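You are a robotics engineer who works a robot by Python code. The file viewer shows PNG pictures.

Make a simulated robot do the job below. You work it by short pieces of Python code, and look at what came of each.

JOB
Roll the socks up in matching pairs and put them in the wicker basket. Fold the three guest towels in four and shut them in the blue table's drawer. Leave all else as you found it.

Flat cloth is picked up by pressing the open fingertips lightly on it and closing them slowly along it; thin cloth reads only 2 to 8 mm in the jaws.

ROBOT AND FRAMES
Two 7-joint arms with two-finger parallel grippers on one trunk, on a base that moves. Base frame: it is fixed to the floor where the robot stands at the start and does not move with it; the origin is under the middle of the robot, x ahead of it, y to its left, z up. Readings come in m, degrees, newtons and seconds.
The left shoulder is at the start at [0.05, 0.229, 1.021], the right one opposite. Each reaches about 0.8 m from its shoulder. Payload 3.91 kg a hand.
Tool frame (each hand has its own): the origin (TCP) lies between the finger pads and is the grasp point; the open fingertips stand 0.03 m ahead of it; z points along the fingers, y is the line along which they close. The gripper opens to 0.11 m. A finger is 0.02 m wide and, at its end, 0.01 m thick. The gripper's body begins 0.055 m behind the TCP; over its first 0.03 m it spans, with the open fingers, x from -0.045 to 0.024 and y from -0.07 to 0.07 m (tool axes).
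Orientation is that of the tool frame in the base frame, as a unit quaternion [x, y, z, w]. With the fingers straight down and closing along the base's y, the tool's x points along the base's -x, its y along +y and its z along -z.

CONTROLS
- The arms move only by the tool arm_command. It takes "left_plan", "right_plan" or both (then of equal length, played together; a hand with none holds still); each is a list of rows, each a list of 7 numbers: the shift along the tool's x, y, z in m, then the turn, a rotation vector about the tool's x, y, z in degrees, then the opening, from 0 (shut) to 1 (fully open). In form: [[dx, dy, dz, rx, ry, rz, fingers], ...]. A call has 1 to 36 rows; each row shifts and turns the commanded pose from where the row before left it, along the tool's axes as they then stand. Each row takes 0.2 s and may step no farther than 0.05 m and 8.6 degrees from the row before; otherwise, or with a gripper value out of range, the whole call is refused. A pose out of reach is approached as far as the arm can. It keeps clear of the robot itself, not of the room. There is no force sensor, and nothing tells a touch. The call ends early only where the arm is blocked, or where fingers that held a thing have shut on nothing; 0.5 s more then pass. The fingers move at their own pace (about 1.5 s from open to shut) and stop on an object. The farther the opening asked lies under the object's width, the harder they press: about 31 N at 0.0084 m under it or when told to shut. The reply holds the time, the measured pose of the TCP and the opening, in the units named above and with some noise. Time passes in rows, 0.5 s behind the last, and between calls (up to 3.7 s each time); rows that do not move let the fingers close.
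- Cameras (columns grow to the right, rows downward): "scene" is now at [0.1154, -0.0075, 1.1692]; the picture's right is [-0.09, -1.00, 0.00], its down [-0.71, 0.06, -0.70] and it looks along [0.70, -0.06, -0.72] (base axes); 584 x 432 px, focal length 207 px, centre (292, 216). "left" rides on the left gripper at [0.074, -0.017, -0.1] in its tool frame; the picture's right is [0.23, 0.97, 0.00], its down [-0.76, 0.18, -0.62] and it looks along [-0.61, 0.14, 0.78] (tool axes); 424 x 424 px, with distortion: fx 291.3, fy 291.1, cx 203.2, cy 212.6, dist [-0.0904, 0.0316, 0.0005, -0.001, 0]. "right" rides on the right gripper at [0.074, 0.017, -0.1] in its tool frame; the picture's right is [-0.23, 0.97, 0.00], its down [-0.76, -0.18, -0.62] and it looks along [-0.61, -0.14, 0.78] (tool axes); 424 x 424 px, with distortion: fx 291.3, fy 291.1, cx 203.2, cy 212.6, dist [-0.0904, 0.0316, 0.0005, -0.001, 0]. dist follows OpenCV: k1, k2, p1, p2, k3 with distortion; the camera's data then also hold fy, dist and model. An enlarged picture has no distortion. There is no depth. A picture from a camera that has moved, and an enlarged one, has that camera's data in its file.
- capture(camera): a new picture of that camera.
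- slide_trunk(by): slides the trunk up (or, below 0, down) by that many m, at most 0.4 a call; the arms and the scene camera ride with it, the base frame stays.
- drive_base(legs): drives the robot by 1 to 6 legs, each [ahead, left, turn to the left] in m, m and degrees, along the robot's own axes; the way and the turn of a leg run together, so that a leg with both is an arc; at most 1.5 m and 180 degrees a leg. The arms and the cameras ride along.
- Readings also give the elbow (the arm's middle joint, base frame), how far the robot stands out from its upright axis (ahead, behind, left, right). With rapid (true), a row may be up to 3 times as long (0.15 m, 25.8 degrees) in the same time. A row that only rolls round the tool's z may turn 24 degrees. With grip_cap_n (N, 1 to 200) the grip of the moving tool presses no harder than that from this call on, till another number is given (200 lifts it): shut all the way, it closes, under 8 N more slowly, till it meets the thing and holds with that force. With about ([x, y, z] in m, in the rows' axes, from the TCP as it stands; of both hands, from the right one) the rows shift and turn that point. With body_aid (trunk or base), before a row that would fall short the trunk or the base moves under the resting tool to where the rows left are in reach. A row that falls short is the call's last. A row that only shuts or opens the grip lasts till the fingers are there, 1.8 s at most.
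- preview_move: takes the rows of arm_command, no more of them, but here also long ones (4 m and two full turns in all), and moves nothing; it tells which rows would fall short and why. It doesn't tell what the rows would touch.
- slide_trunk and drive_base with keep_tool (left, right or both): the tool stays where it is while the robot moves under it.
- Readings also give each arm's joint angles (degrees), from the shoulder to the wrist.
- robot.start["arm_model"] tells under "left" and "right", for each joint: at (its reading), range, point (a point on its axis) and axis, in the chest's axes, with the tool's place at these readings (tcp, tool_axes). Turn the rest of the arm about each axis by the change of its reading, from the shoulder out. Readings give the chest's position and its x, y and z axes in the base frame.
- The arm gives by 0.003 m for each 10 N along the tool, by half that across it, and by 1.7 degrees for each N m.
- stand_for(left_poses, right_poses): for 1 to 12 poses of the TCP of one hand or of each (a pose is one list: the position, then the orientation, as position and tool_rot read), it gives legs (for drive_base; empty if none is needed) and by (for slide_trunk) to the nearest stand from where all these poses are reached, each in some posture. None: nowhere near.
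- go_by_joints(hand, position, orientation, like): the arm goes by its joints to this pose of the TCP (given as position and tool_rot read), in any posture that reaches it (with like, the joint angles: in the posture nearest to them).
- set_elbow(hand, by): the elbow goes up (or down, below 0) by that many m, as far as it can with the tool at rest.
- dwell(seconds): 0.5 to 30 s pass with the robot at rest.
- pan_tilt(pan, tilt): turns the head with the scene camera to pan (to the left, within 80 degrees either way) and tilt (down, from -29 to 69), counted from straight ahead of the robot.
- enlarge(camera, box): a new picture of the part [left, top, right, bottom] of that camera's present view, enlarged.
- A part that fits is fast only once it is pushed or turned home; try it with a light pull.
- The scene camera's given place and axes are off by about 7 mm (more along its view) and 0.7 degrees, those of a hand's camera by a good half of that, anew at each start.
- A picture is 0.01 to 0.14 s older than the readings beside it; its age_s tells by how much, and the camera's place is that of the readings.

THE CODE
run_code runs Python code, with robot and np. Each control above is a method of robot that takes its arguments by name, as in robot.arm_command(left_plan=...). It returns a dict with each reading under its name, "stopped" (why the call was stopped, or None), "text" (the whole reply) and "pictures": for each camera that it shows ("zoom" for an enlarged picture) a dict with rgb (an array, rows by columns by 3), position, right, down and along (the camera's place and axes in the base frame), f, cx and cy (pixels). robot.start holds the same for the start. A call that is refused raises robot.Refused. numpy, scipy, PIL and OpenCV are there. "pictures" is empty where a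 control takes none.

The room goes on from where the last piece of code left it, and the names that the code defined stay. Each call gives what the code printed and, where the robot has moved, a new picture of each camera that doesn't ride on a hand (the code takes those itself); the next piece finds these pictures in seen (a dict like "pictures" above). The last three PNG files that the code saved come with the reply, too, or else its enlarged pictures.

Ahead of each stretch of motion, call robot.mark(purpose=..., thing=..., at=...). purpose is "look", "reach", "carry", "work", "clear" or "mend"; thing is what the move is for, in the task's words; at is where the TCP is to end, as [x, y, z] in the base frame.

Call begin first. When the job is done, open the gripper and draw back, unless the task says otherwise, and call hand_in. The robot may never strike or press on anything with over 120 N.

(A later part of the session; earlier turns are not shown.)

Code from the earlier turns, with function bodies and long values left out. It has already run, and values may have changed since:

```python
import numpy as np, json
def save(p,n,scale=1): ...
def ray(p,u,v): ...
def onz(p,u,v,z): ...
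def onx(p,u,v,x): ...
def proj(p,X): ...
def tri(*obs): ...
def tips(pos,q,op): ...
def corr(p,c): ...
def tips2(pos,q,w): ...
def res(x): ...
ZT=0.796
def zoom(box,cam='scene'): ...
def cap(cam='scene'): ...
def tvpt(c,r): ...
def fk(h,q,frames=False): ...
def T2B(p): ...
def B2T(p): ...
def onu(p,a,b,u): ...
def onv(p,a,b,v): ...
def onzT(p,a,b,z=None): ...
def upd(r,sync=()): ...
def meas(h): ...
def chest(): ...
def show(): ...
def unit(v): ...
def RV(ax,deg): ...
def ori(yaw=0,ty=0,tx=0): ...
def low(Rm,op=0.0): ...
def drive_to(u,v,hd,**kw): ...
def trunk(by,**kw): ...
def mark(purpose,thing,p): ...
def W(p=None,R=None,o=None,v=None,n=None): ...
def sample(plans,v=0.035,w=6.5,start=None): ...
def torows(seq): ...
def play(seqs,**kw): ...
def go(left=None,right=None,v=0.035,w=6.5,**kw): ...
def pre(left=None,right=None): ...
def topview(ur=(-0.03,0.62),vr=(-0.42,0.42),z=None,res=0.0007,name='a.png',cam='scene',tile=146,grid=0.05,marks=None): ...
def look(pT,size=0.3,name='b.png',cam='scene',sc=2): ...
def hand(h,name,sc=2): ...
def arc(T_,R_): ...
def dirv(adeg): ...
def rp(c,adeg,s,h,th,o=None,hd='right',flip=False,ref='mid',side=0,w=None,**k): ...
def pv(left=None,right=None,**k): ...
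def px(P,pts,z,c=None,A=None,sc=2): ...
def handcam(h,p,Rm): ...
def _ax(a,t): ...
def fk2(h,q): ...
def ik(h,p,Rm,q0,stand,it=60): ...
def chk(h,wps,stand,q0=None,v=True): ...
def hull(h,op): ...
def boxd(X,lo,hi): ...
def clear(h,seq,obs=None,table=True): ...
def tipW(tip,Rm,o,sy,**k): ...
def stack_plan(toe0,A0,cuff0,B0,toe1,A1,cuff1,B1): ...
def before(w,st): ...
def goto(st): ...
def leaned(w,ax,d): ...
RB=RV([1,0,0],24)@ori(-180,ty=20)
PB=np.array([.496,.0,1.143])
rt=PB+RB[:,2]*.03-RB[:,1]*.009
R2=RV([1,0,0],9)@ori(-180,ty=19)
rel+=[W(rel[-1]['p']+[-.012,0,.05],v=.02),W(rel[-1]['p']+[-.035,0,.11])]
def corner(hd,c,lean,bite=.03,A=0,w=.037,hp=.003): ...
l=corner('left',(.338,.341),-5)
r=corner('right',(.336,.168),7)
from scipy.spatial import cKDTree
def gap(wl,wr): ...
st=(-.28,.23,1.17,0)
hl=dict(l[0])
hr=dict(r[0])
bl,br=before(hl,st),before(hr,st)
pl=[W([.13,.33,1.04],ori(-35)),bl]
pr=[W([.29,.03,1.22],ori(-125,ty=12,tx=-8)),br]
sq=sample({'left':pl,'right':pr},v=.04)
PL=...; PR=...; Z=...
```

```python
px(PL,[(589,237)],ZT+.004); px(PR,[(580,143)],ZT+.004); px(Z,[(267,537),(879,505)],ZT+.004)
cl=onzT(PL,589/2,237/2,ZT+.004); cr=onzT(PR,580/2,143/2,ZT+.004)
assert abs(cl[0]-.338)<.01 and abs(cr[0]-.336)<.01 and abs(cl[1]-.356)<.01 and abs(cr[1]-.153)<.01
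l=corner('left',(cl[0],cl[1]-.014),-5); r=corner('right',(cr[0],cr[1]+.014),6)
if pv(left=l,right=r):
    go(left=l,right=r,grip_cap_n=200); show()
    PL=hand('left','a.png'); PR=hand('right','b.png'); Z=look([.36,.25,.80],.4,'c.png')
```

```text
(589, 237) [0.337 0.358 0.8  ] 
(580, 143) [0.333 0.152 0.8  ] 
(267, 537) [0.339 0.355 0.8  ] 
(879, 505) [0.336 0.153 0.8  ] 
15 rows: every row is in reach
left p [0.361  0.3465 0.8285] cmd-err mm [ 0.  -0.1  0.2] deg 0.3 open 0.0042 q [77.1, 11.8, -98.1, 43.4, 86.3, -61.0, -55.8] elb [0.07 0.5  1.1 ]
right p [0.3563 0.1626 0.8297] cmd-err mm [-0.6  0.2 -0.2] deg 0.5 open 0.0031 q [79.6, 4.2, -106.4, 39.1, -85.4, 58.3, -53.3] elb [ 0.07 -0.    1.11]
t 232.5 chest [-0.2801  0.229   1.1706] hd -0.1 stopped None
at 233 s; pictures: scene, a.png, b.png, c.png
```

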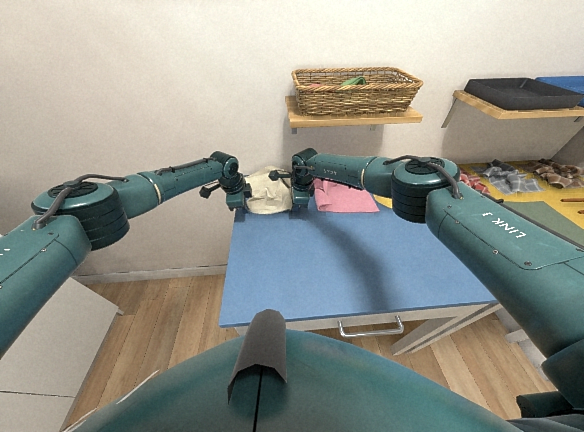

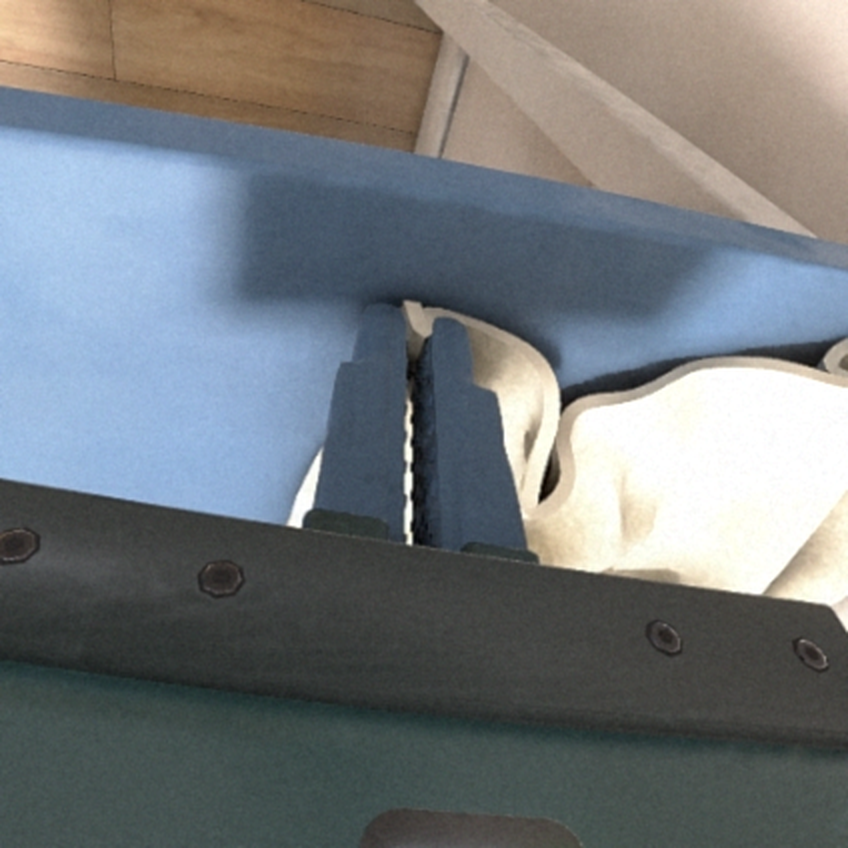

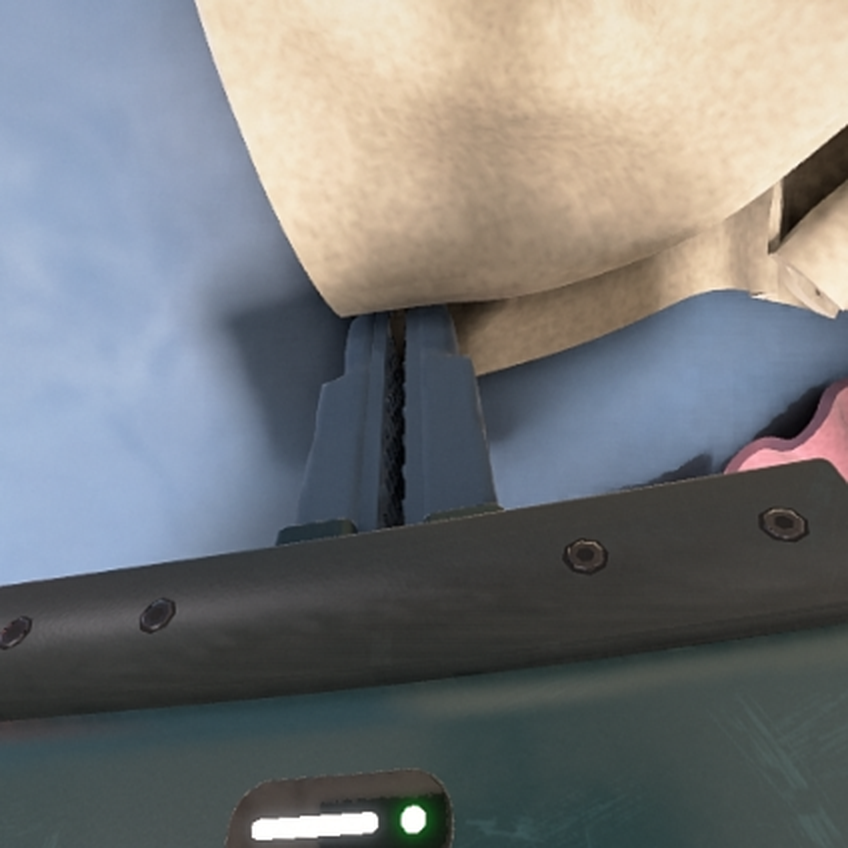

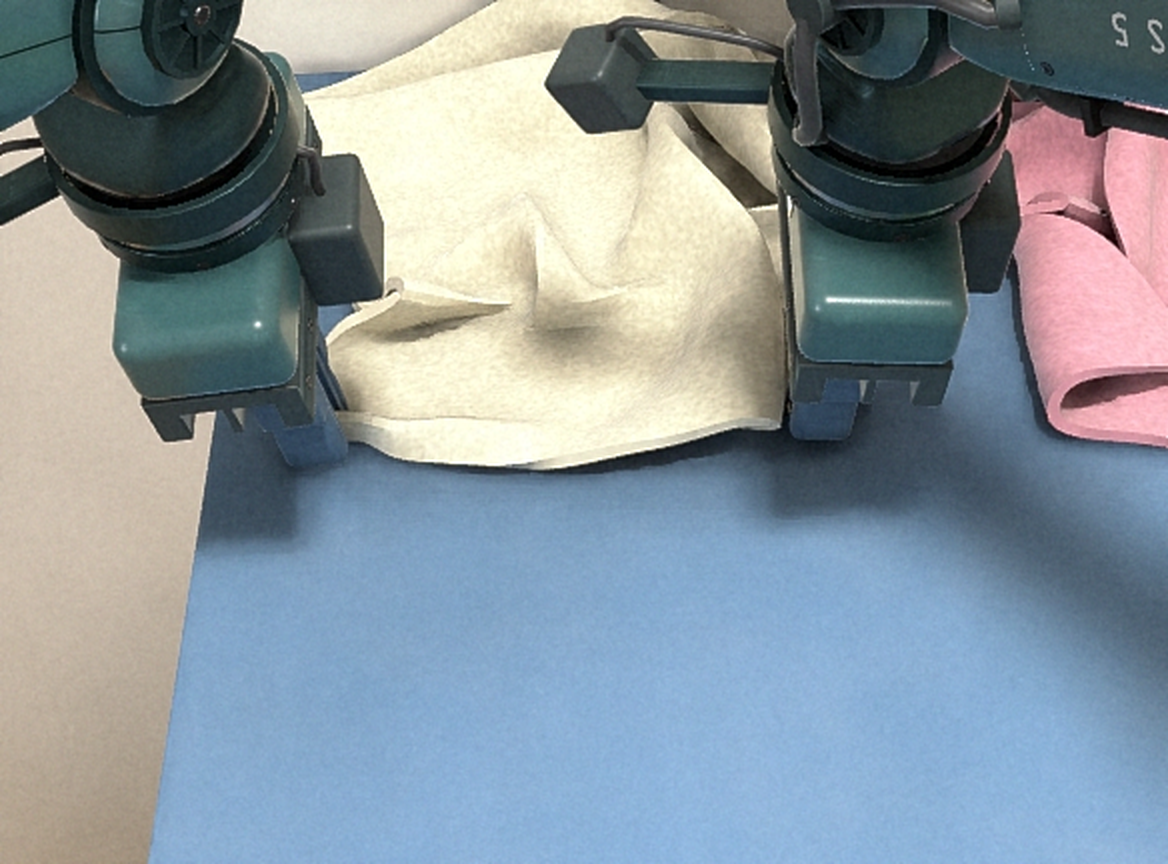

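```python
def two(u,h,th,vc,half,lean=0,o=None,**k):
    "both hands' waypoints, fingertips at u, h over the table, half to each side of vc"
    out=[]
    for hd,sg in(('left',1),('right',-1)):
        w=rp((u,vc+sg*half),0,0,h,th,o,hd=hd,**k)
        out.append(leaned(w,[1,0,0],-sg*lean) if lean else w)
    return out
def zz(*pairs): return dict(left=[p[0] for p in pairs],right=[p[1] for p in pairs])
P=zz(two(.30,.035,-18,.245,.097,4),two(.2,.13,-28,.225,.11,3),two(.16,.30,-42,.21,.114))
if pv(**P):
    mark('work','cream towel',P['right'][-1]['p'])
    go(**P); show()
    PL=hand('left','a.png'); PR=hand('right','b.png'); Z=look([.2,.21,.95],.6,'c.png')
```

```text
13 rows: every row is in reach
left p [0.139  0.324  1.1182] cmd-err mm [-0.9  0.  -0.6] deg 0.4 open 0.0042 q [111.5, 36.4, -91.2, 130.9, 69.0, -90.5, 4.5] elb [0.01 0.63 1.27]
right p [0.1407 0.0966 1.1198] cmd-err mm [ 0.8  0.6 -0.5] deg 0.3 open 0.0029 q [127.0, 42.5, -107.3, 133.4, -106.8, 77.7, 3.1] elb [-0.03 -0.2   1.31]
t 235.6 chest [-0.2798  0.2289  1.1707] hd -0.1 stopped None
at 236 s; pictures: scene, a.png, b.png, c.png
```

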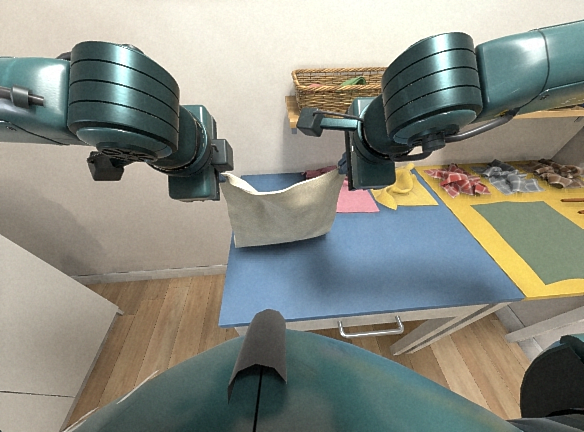

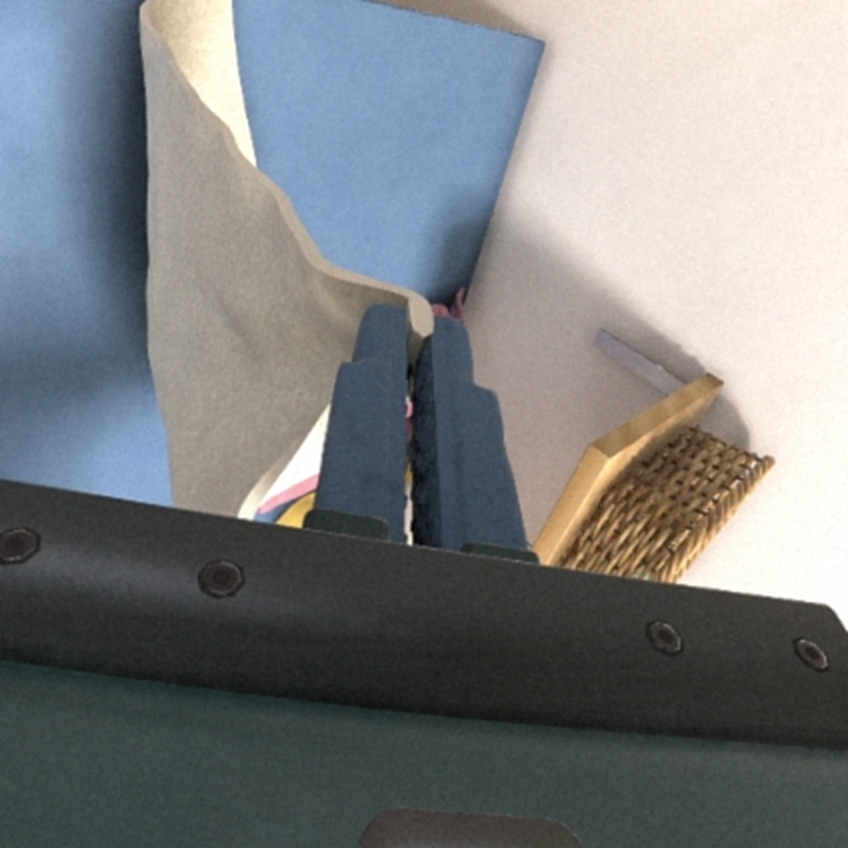

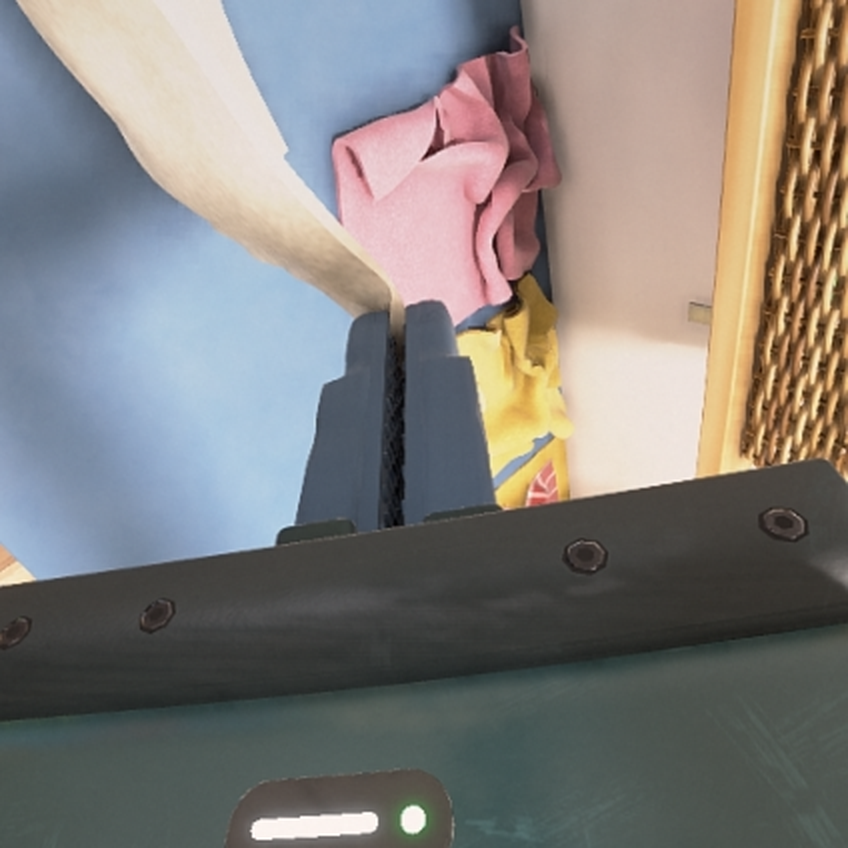

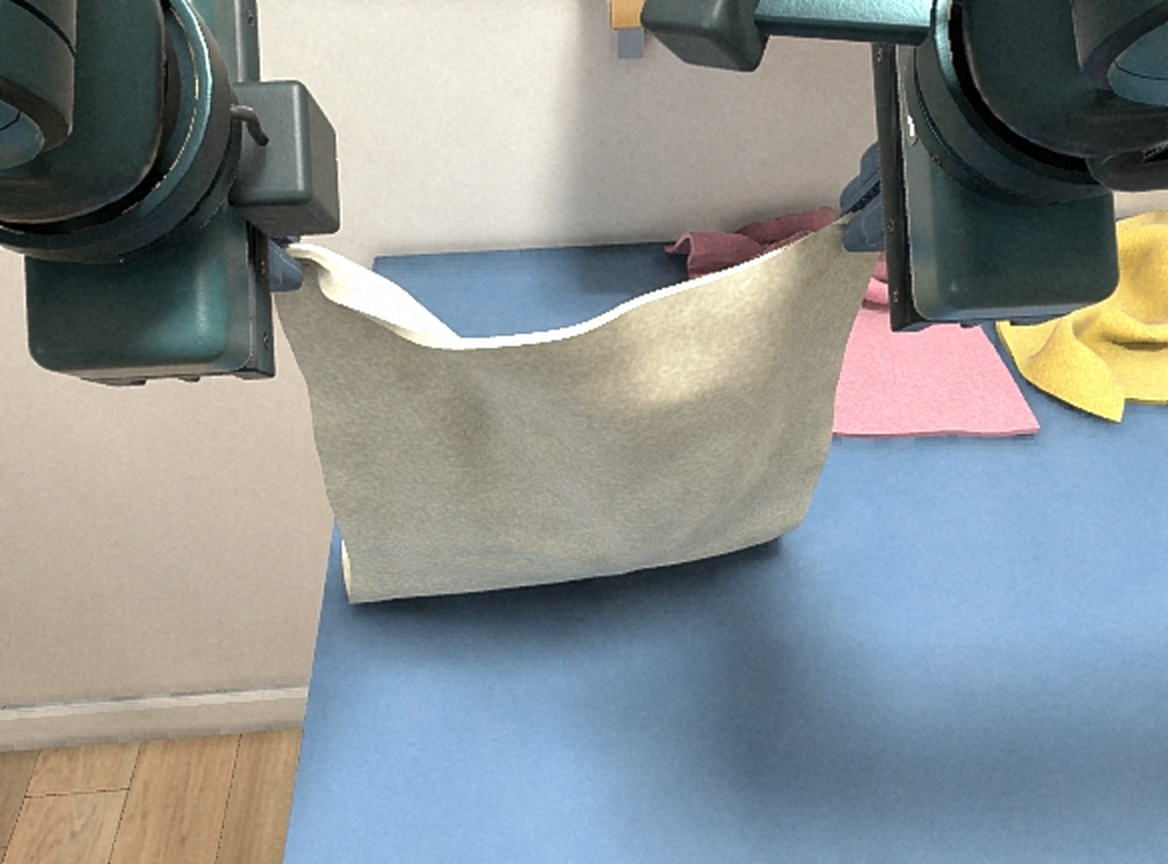

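```python
px(Z,[(350,603),(785,538)],ZT+.008); px(PR,[(285,153),(222,0),(160,185)],ZT+.004); px(PL,[(233,0),(255,165),(142,10)],ZT+.004)
E=[(305,250),(325,295),(380,325),(450,347),(570,335),(640,298),(740,268),(840,222)]
Q=np.array([onu(Z,a/2,b/2,.16) for a,b in E]); print(Q, np.linalg.norm(np.diff(Q,axis=0),axis=1).sum())
```

```text
(350, 603) [0.209 0.359 0.804] 
(785, 538) [0.237 0.08  0.804] 
(285, 153) [0.303 0.091 0.8  ] 
(222, 0) [0.295 0.19  0.8  ] 
(160, 185) [0.208 0.104 0.8  ] 
(233, 0) [0.263 0.365 0.8  ] 
(255, 165) [0.287 0.266 0.8  ] 
(142, 10) [0.209 0.353 0.8  ] 
[[0.16   0.3126 1.0965]
 [0.16   0.3098 1.0754]
 [0.16   0.2914 1.0591]
 [0.16   0.265  1.0456]
 [0.16   0.2151 1.0485]
 [0.16   0.1862 1.0657]
 [0.16   0.1464 1.078 ]
 [0.16   0.1091 1.0972]] 0.24276957548830064
at 236 s; pictures: none, as the robot has not moved
```

```python
VC=.205; HF=.127
P=zz(two(.125,.425,-52,VC,HF))
P2=zz(two(.06,.385,-48,VC,HF),two(.10,.335,-42,VC,HF),two(.25,.185,-25,VC,HF))
if pv(left=P['left']+P2['left'],right=P['right']+P2['right']):
    go(**P,v=.03); show()
    PL=hand('left','a.png'); PR=hand('right','b.png'); Z=look([.13,.21,1.0],.55,'c.png')
```

```text
15 rows: right hand would fall short: row 7 (row 7: joint 4 at its end (1 is at the shoulder); short by 0.024 m and 2.0 degrees; another posture of the arm reaches the last pose; with body_aid the robot looks for a place from which the rows are in reach)
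at 237 s; pictures: scene
```

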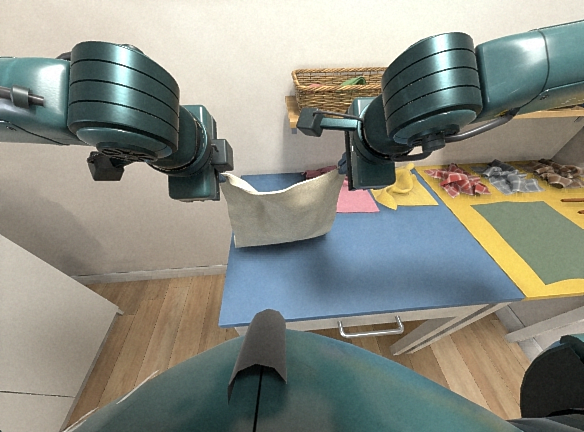

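```python
P=zz(two(.125,.425,-42,VC,HF))
P2=zz(two(.062,.385,-34,VC,HF),two(.10,.335,-32,VC,HF),two(.25,.185,-22,VC,HF))
if pv(left=P['left']+P2['left'],right=P['right']+P2['right']):
    go(**P,v=.03); show()
    PL=hand('left','a.png'); PR=hand('right','b.png'); Z=look([.13,.21,1.0],.55,'c.png')
```

```text
15 rows: every row is in reach
left p [0.1044 0.3322 1.2435] cmd-err mm [-0.6  0.2 -0.3] deg 0.4 open 0.0042 q [125.1, 36.7, -78.4, 123.7, 89.8, -99.1, -3.6] elb [-0.02  0.63  1.32]
right p [0.1059 0.0782 1.2445] cmd-err mm [ 0.9  0.2 -0.8] deg 0.4 open 0.0029 q [140.8, 46.8, -95.4, 126.4, -84.2, 87.2, -10.8] elb [-0.09 -0.21  1.35]
t 238.4 chest [-0.2798  0.2289  1.1704] hd -0.1 stopped None
at 239 s; pictures: scene, a.png, b.png, c.png
```

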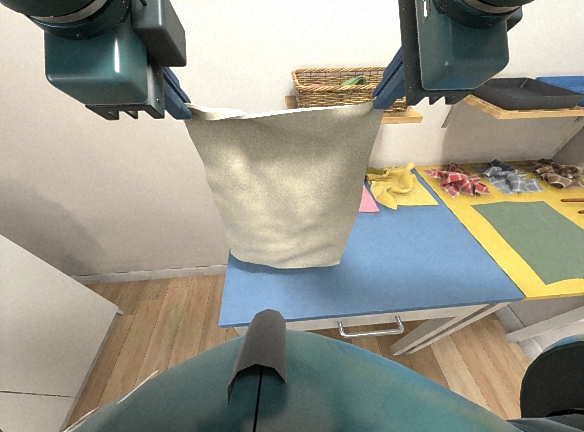

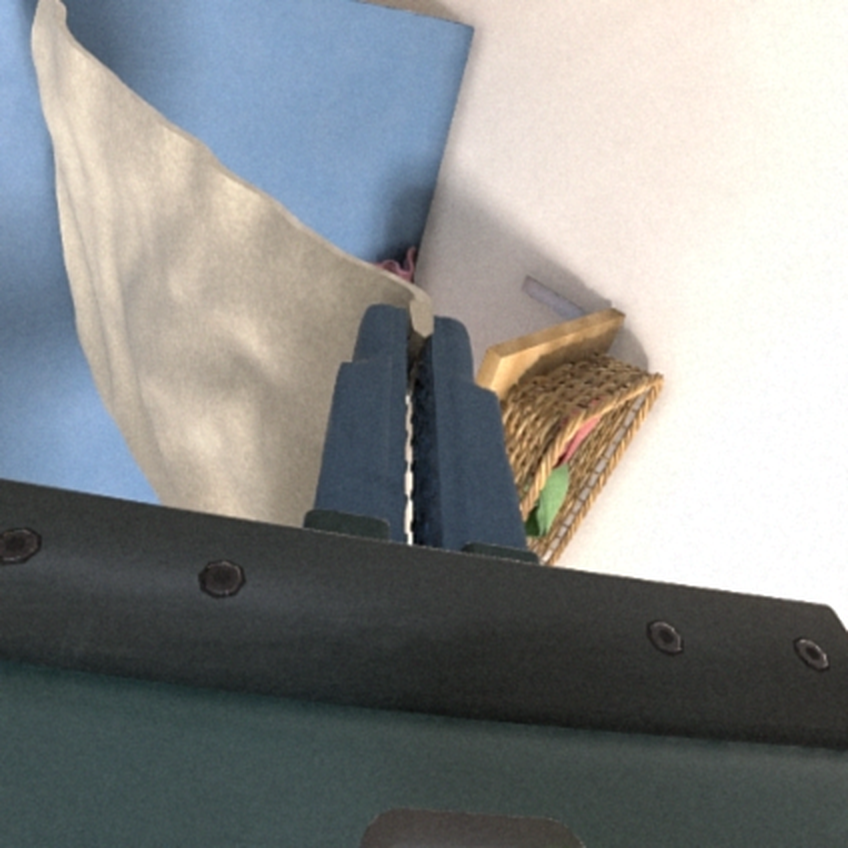

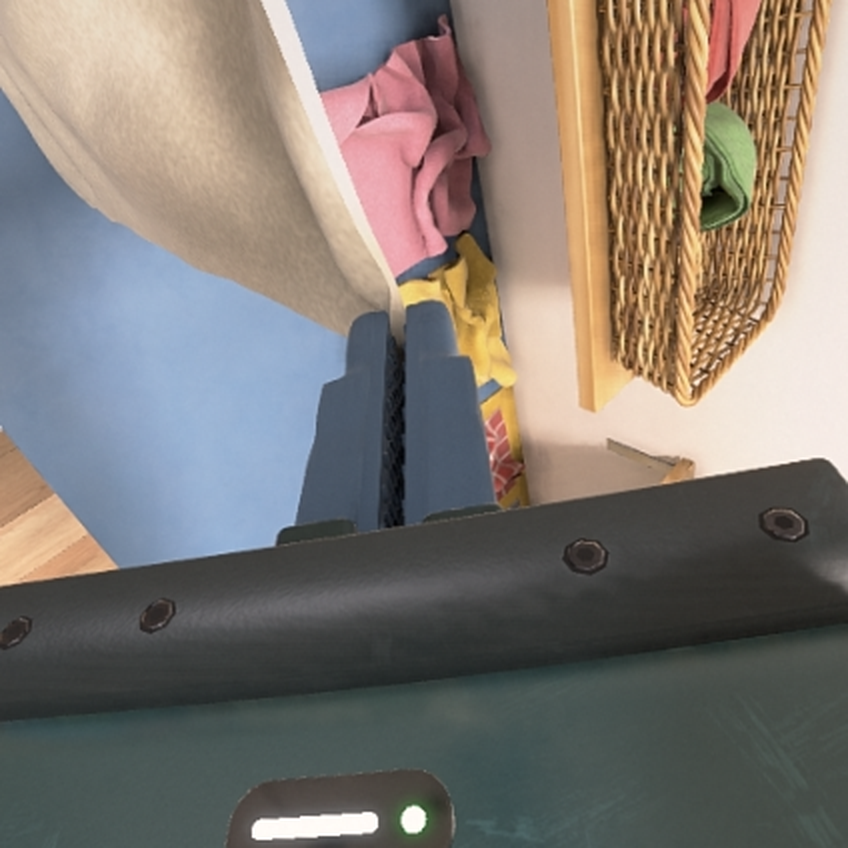

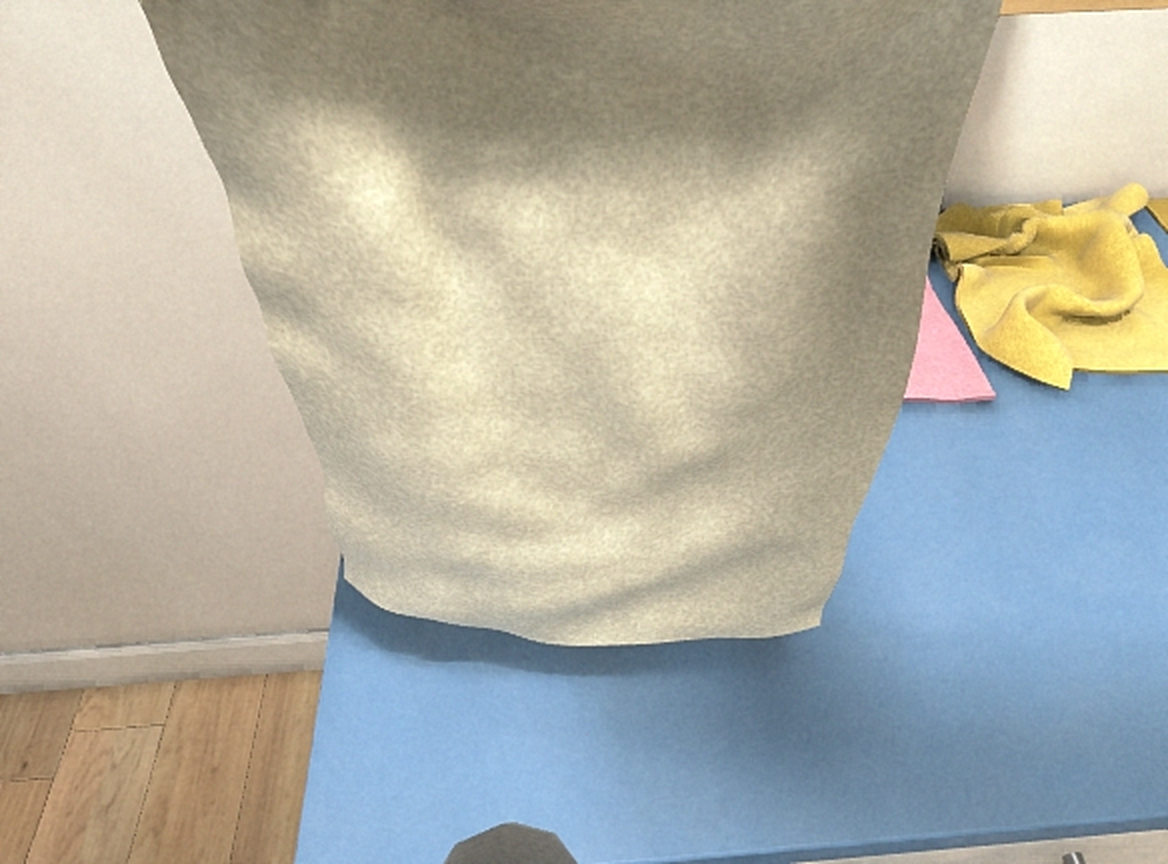

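```python
for u_ in(.12,.135,.15): print(u_,[np.round(onu(Z,a/2,b/2,u_),3) for a,b in[(345,577),(590,645),(821,625)]])
print(B2T(tri((Z,345/2,577/2),(PL,55/2,2/2))[0]),B2T(tri((Z,821/2,625/2),(PR,95/2,208/2))[0]))
zt=look([.125,.21,1.21],.34,'a.png')
```

```text
0.12 [array([0.12 , 0.34 , 0.908]), array([0.12 , 0.212, 0.818]), array([0.12 , 0.069, 0.821])]
0.135 [array([0.135, 0.347, 0.886]), array([0.135, 0.211, 0.791]), array([0.135, 0.061, 0.795])]
0.15 [array([0.15 , 0.353, 0.865]), array([0.15 , 0.211, 0.765]), array([0.15 , 0.053, 0.768])]
[0.1447 0.3514 0.8714] [0.1617 0.0544 0.7516]
at 242 s; pictures: a.png
```

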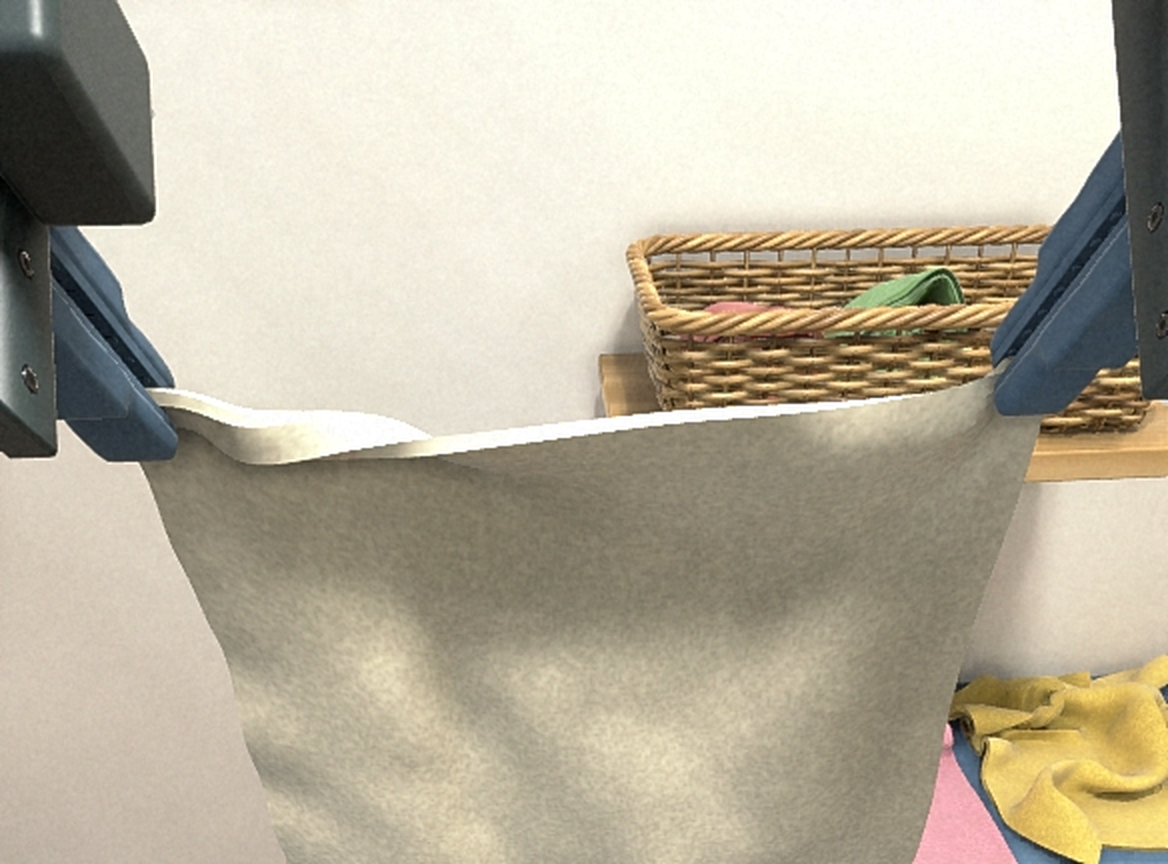

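```python
Z=look([.13,.21,.83],.36,'c.png'); zl=zoom([0,0,160,160],'left'); save(zl,'a.png',2); zr=zoom([0,0,160,160],'right'); save(zr,'b.png',2)
```

```text
at 242 s; pictures: c.png, a.png, b.png
```

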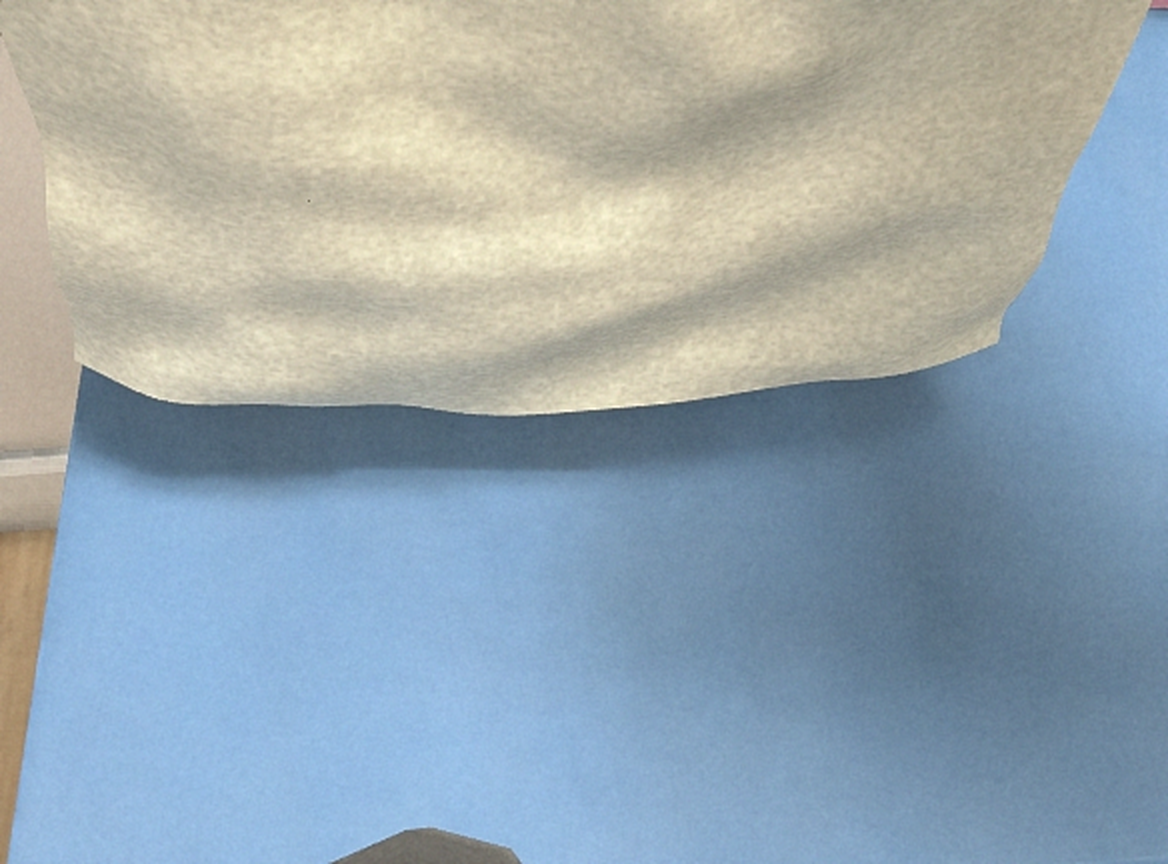

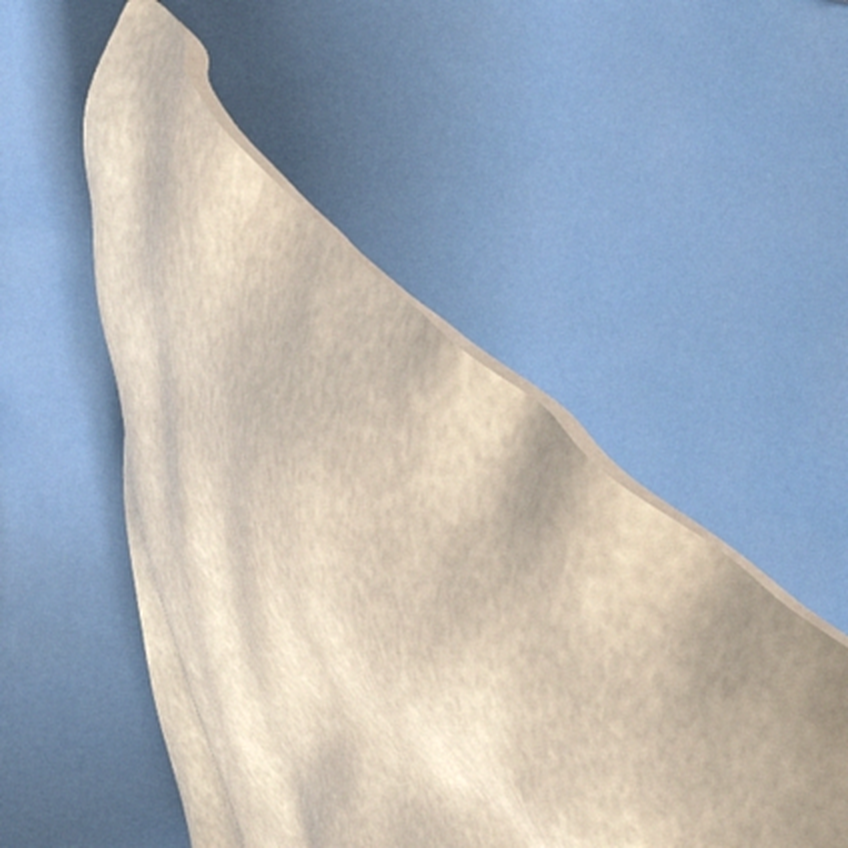

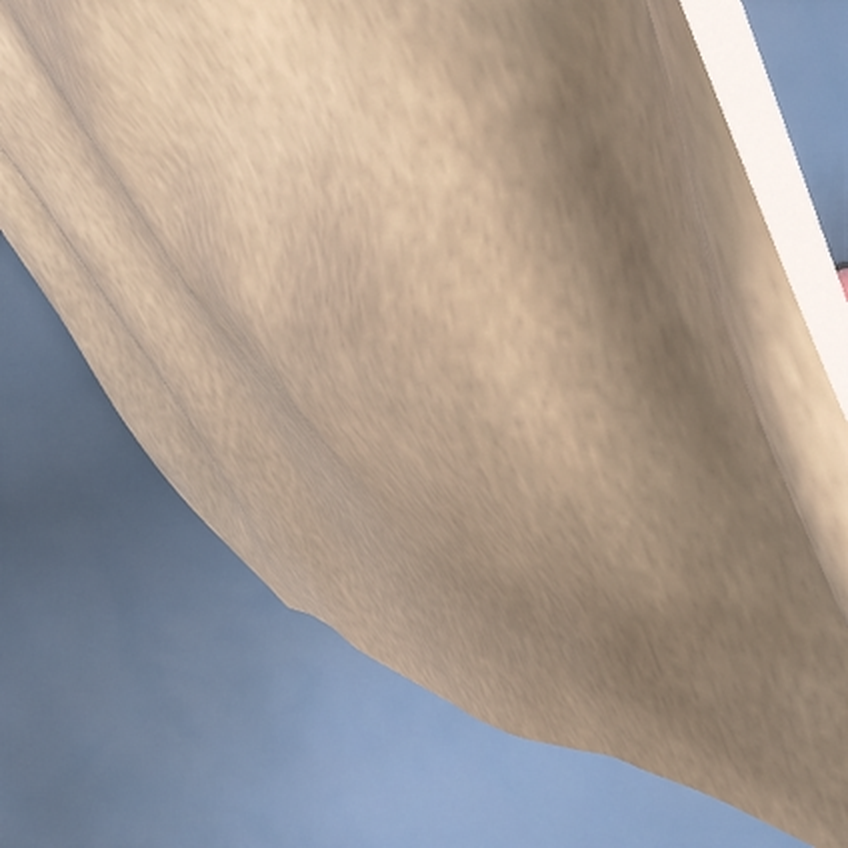

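```python
print(B2T(tri((Z,76/2,360/2),(zl,140/2,-4/2))[0]),B2T(tri((Z,998/2,342/2),(zr,291/2,607/2))[0]))
for u_ in(.115,.125,.135): print(u_,[np.round(onu(Z,a/2,b/2,u_),3) for a,b in[(76,360),(180,403),(520,415),(998,342)]])
```

```text
[0.1408 0.3554 0.8746] [0.1469 0.0676 0.8357]
0.115 [array([0.115, 0.345, 0.911]), array([0.115, 0.322, 0.886]), array([0.115, 0.228, 0.867]), array([0.115, 0.091, 0.887])]
0.125 [array([0.125, 0.35 , 0.896]), array([0.125, 0.326, 0.87 ]), array([0.125, 0.229, 0.851]), array([0.125, 0.086, 0.871])]
0.135 [array([0.135, 0.354, 0.881]), array([0.135, 0.329, 0.855]), array([0.135, 0.229, 0.834]), array([0.135, 0.081, 0.856])]
at 242 s; pictures: none, as the robot has not moved
```

```python
def two2(uL,hL,uR,hR,th,vL,vR,o=None,**k):
    return [rp((uL,vL),0,0,hL,th,o,hd='left',**k),rp((uR,vR),0,0,hR,th,o,hd='right',**k)]
lL,lR=.352,.385; vL,vR=VC+HF-.005,VC-HF-.005
def lay(u,d,th,**k): return two2(u,lL-d,u,lR-d,th,vL,vR,**k)
P=zz(lay(.055,-.022,-33,v=.014),lay(.057,-.012,-33,n=3),lay(.095,.02,-31,v=.018),lay(.245,.17,-22,v=.022))
if pv(**P):
    mark('work','cream towel',P['right'][-1]['p'])
    go(**P); show()
    PL=hand('left','a.png'); PR=hand('right','b.png'); Z=look([.15,.21,.83],.5,'c.png')
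```

```text
23 rows: every row is in reach
left p [0.234  0.3271 1.0053] cmd-err mm [ 0.2  0.1 -1. ] deg 0.2 open 0.0042 q [97.3, 31.6, -97.2, 102.6, 74.1, -78.3, -16.3] elb [0.04 0.6  1.2 ]
right p [0.2341 0.0727 1.0391] cmd-err mm [ 0.3 -0.3 -1.7] deg 0.1 open 0.0029 q [112.8, 38.7, -110.8, 105.3, -95.0, 70.1, -22.8] elb [ 0.01 -0.18  1.26]
t 246.9 chest [-0.2799  0.2289  1.1709] hd -0.1 stopped None
at 248 s; pictures: scene, a.png, b.png, c.png
```

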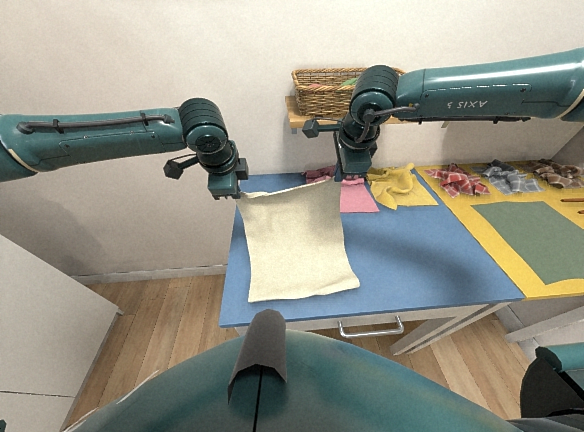

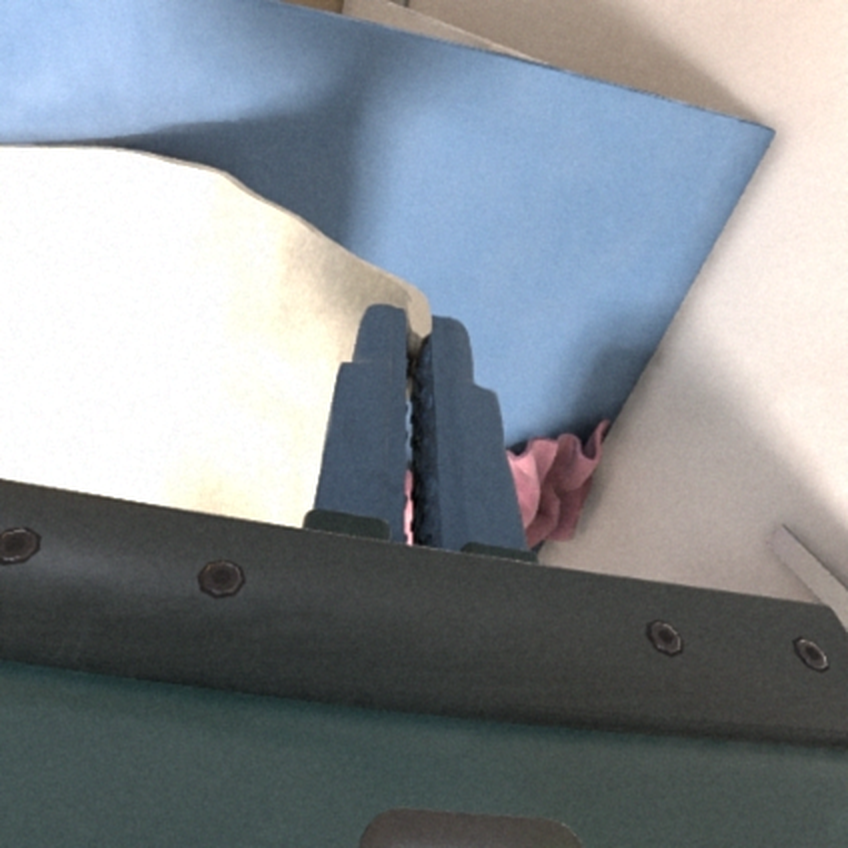

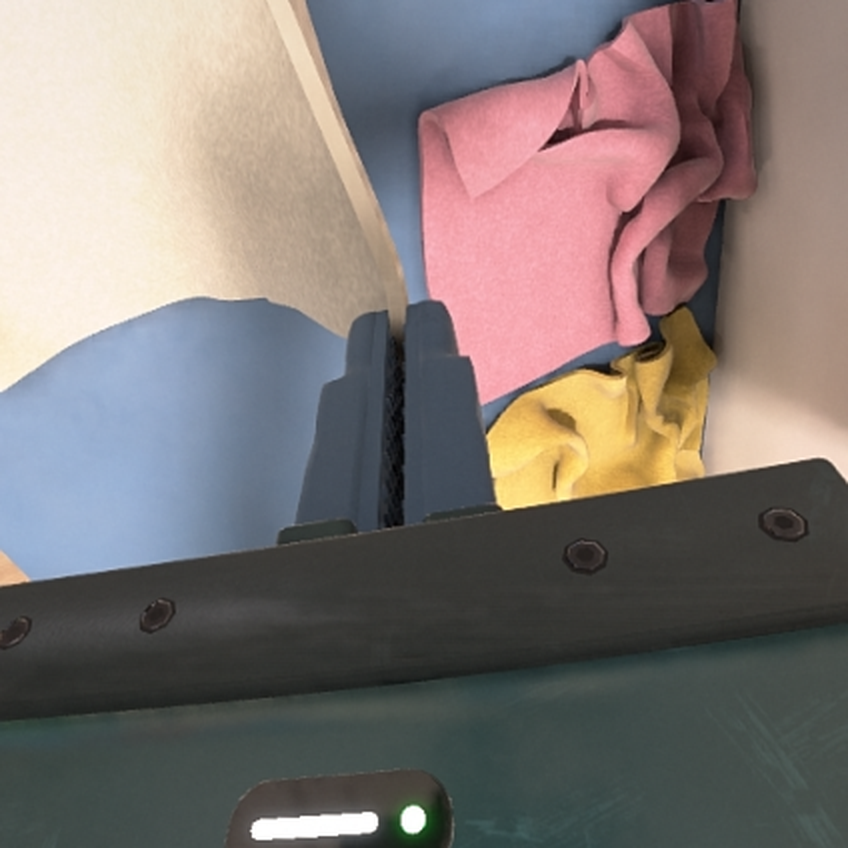

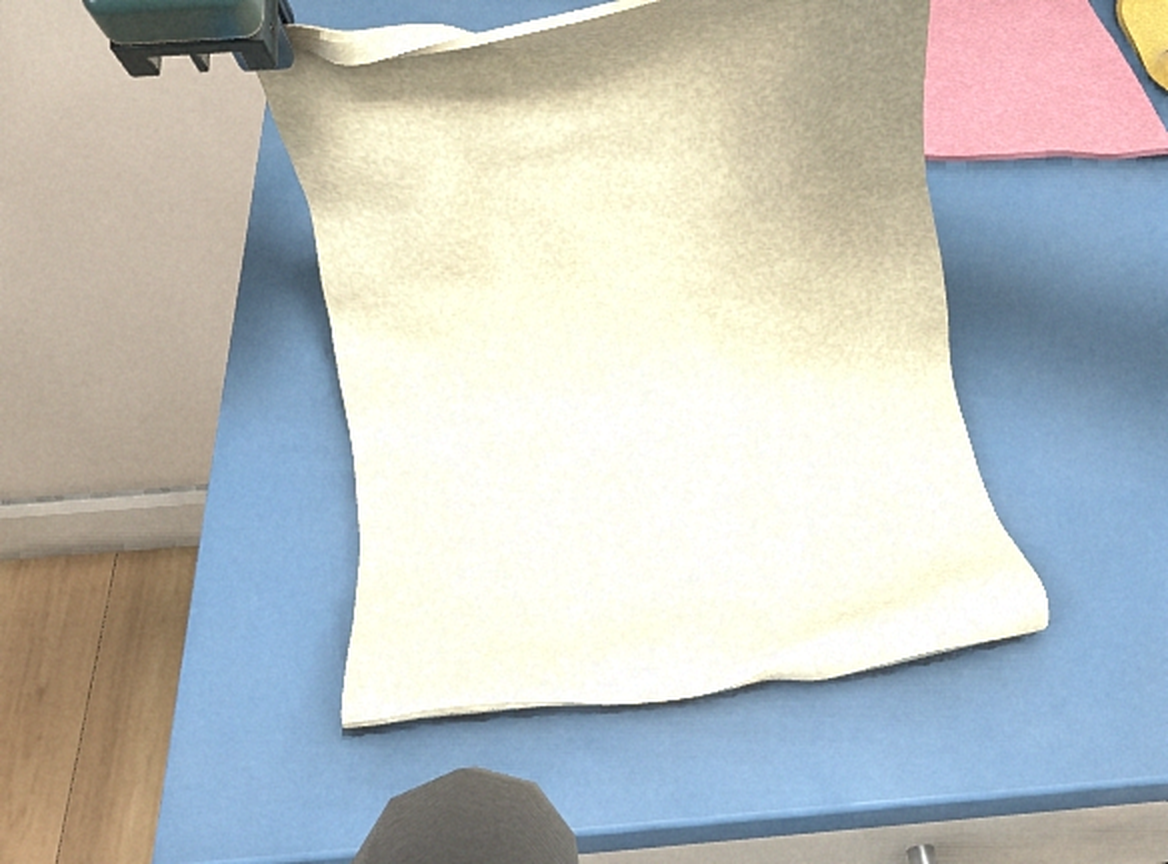

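```python
Z=look([.07,.1,.80],.2,'c.png'); tv=topview((0,.33),(-.02,.4),z=ZT+.004,res=.0004,name='a.png')
```

```text
at 248 s; pictures: c.png, a.png
```

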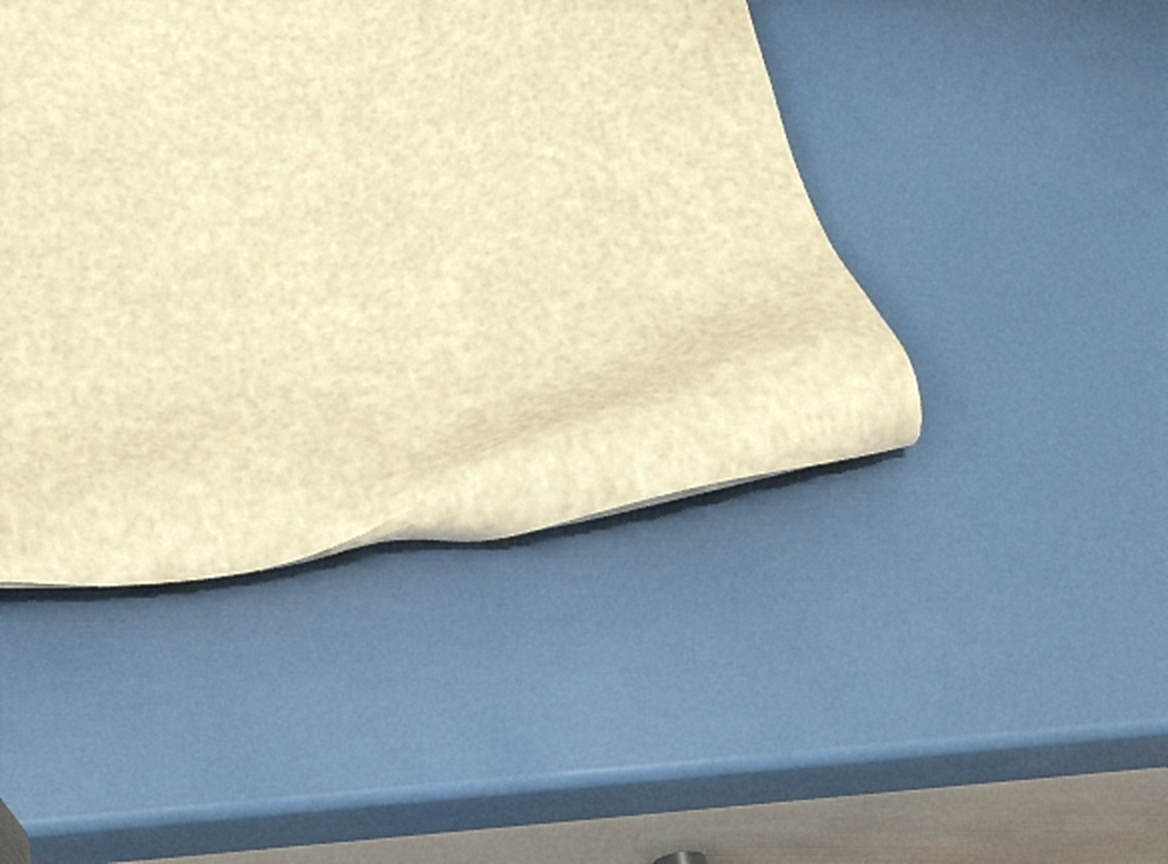

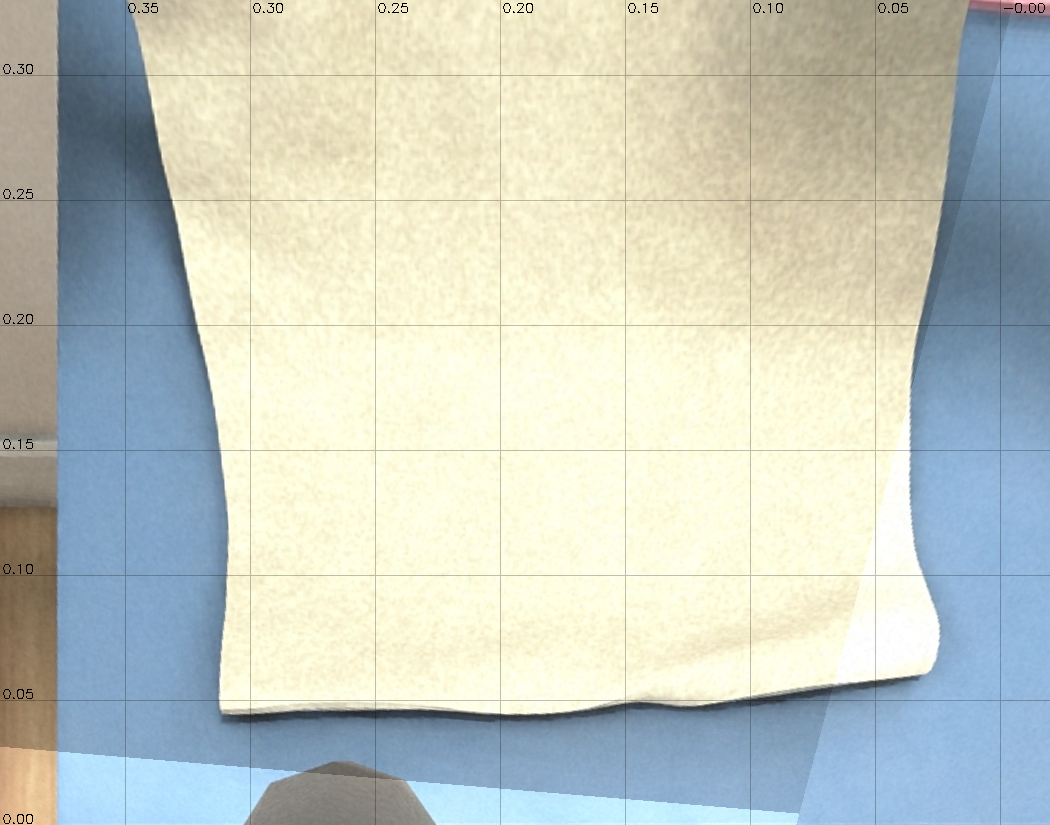

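```python
vL,vR=VC+HF+.005,VC-HF+.005
P=zz(two2(.30,lL-.165,.305,lR-.165,-25,vL,vR,v=.015))
clear('right',sample({'right':P['right']})['right'])
if pv(**P):
    mark('mend','cream towel',P['right'][-1]['p'])
    go(**P); show()
    Z=look([.15,.19,.81],.42,'c.png')
```

```text
right {}
5 rows: every row is in reach
left p [0.2879 0.3369 1.01  ] cmd-err mm [ 0.6 -0.1 -0.7] deg 0.2 open 0.0042 q [97.4, 29.3, -97.9, 91.7, 73.7, -74.4, -24.0] elb [0.05 0.59 1.2 ]
right p [0.2923 0.0833 1.0435] cmd-err mm [-0.1  0.3 -1.7] deg 0.3 open 0.0029 q [110.8, 31.9, -110.8, 91.8, -94.5, 67.4, -28.8] elb [ 0.03 -0.15  1.26]
t 249.1 chest [-0.2798  0.2291  1.1697] hd -0.1 stopped None
at 249 s; pictures: scene, c.png
```

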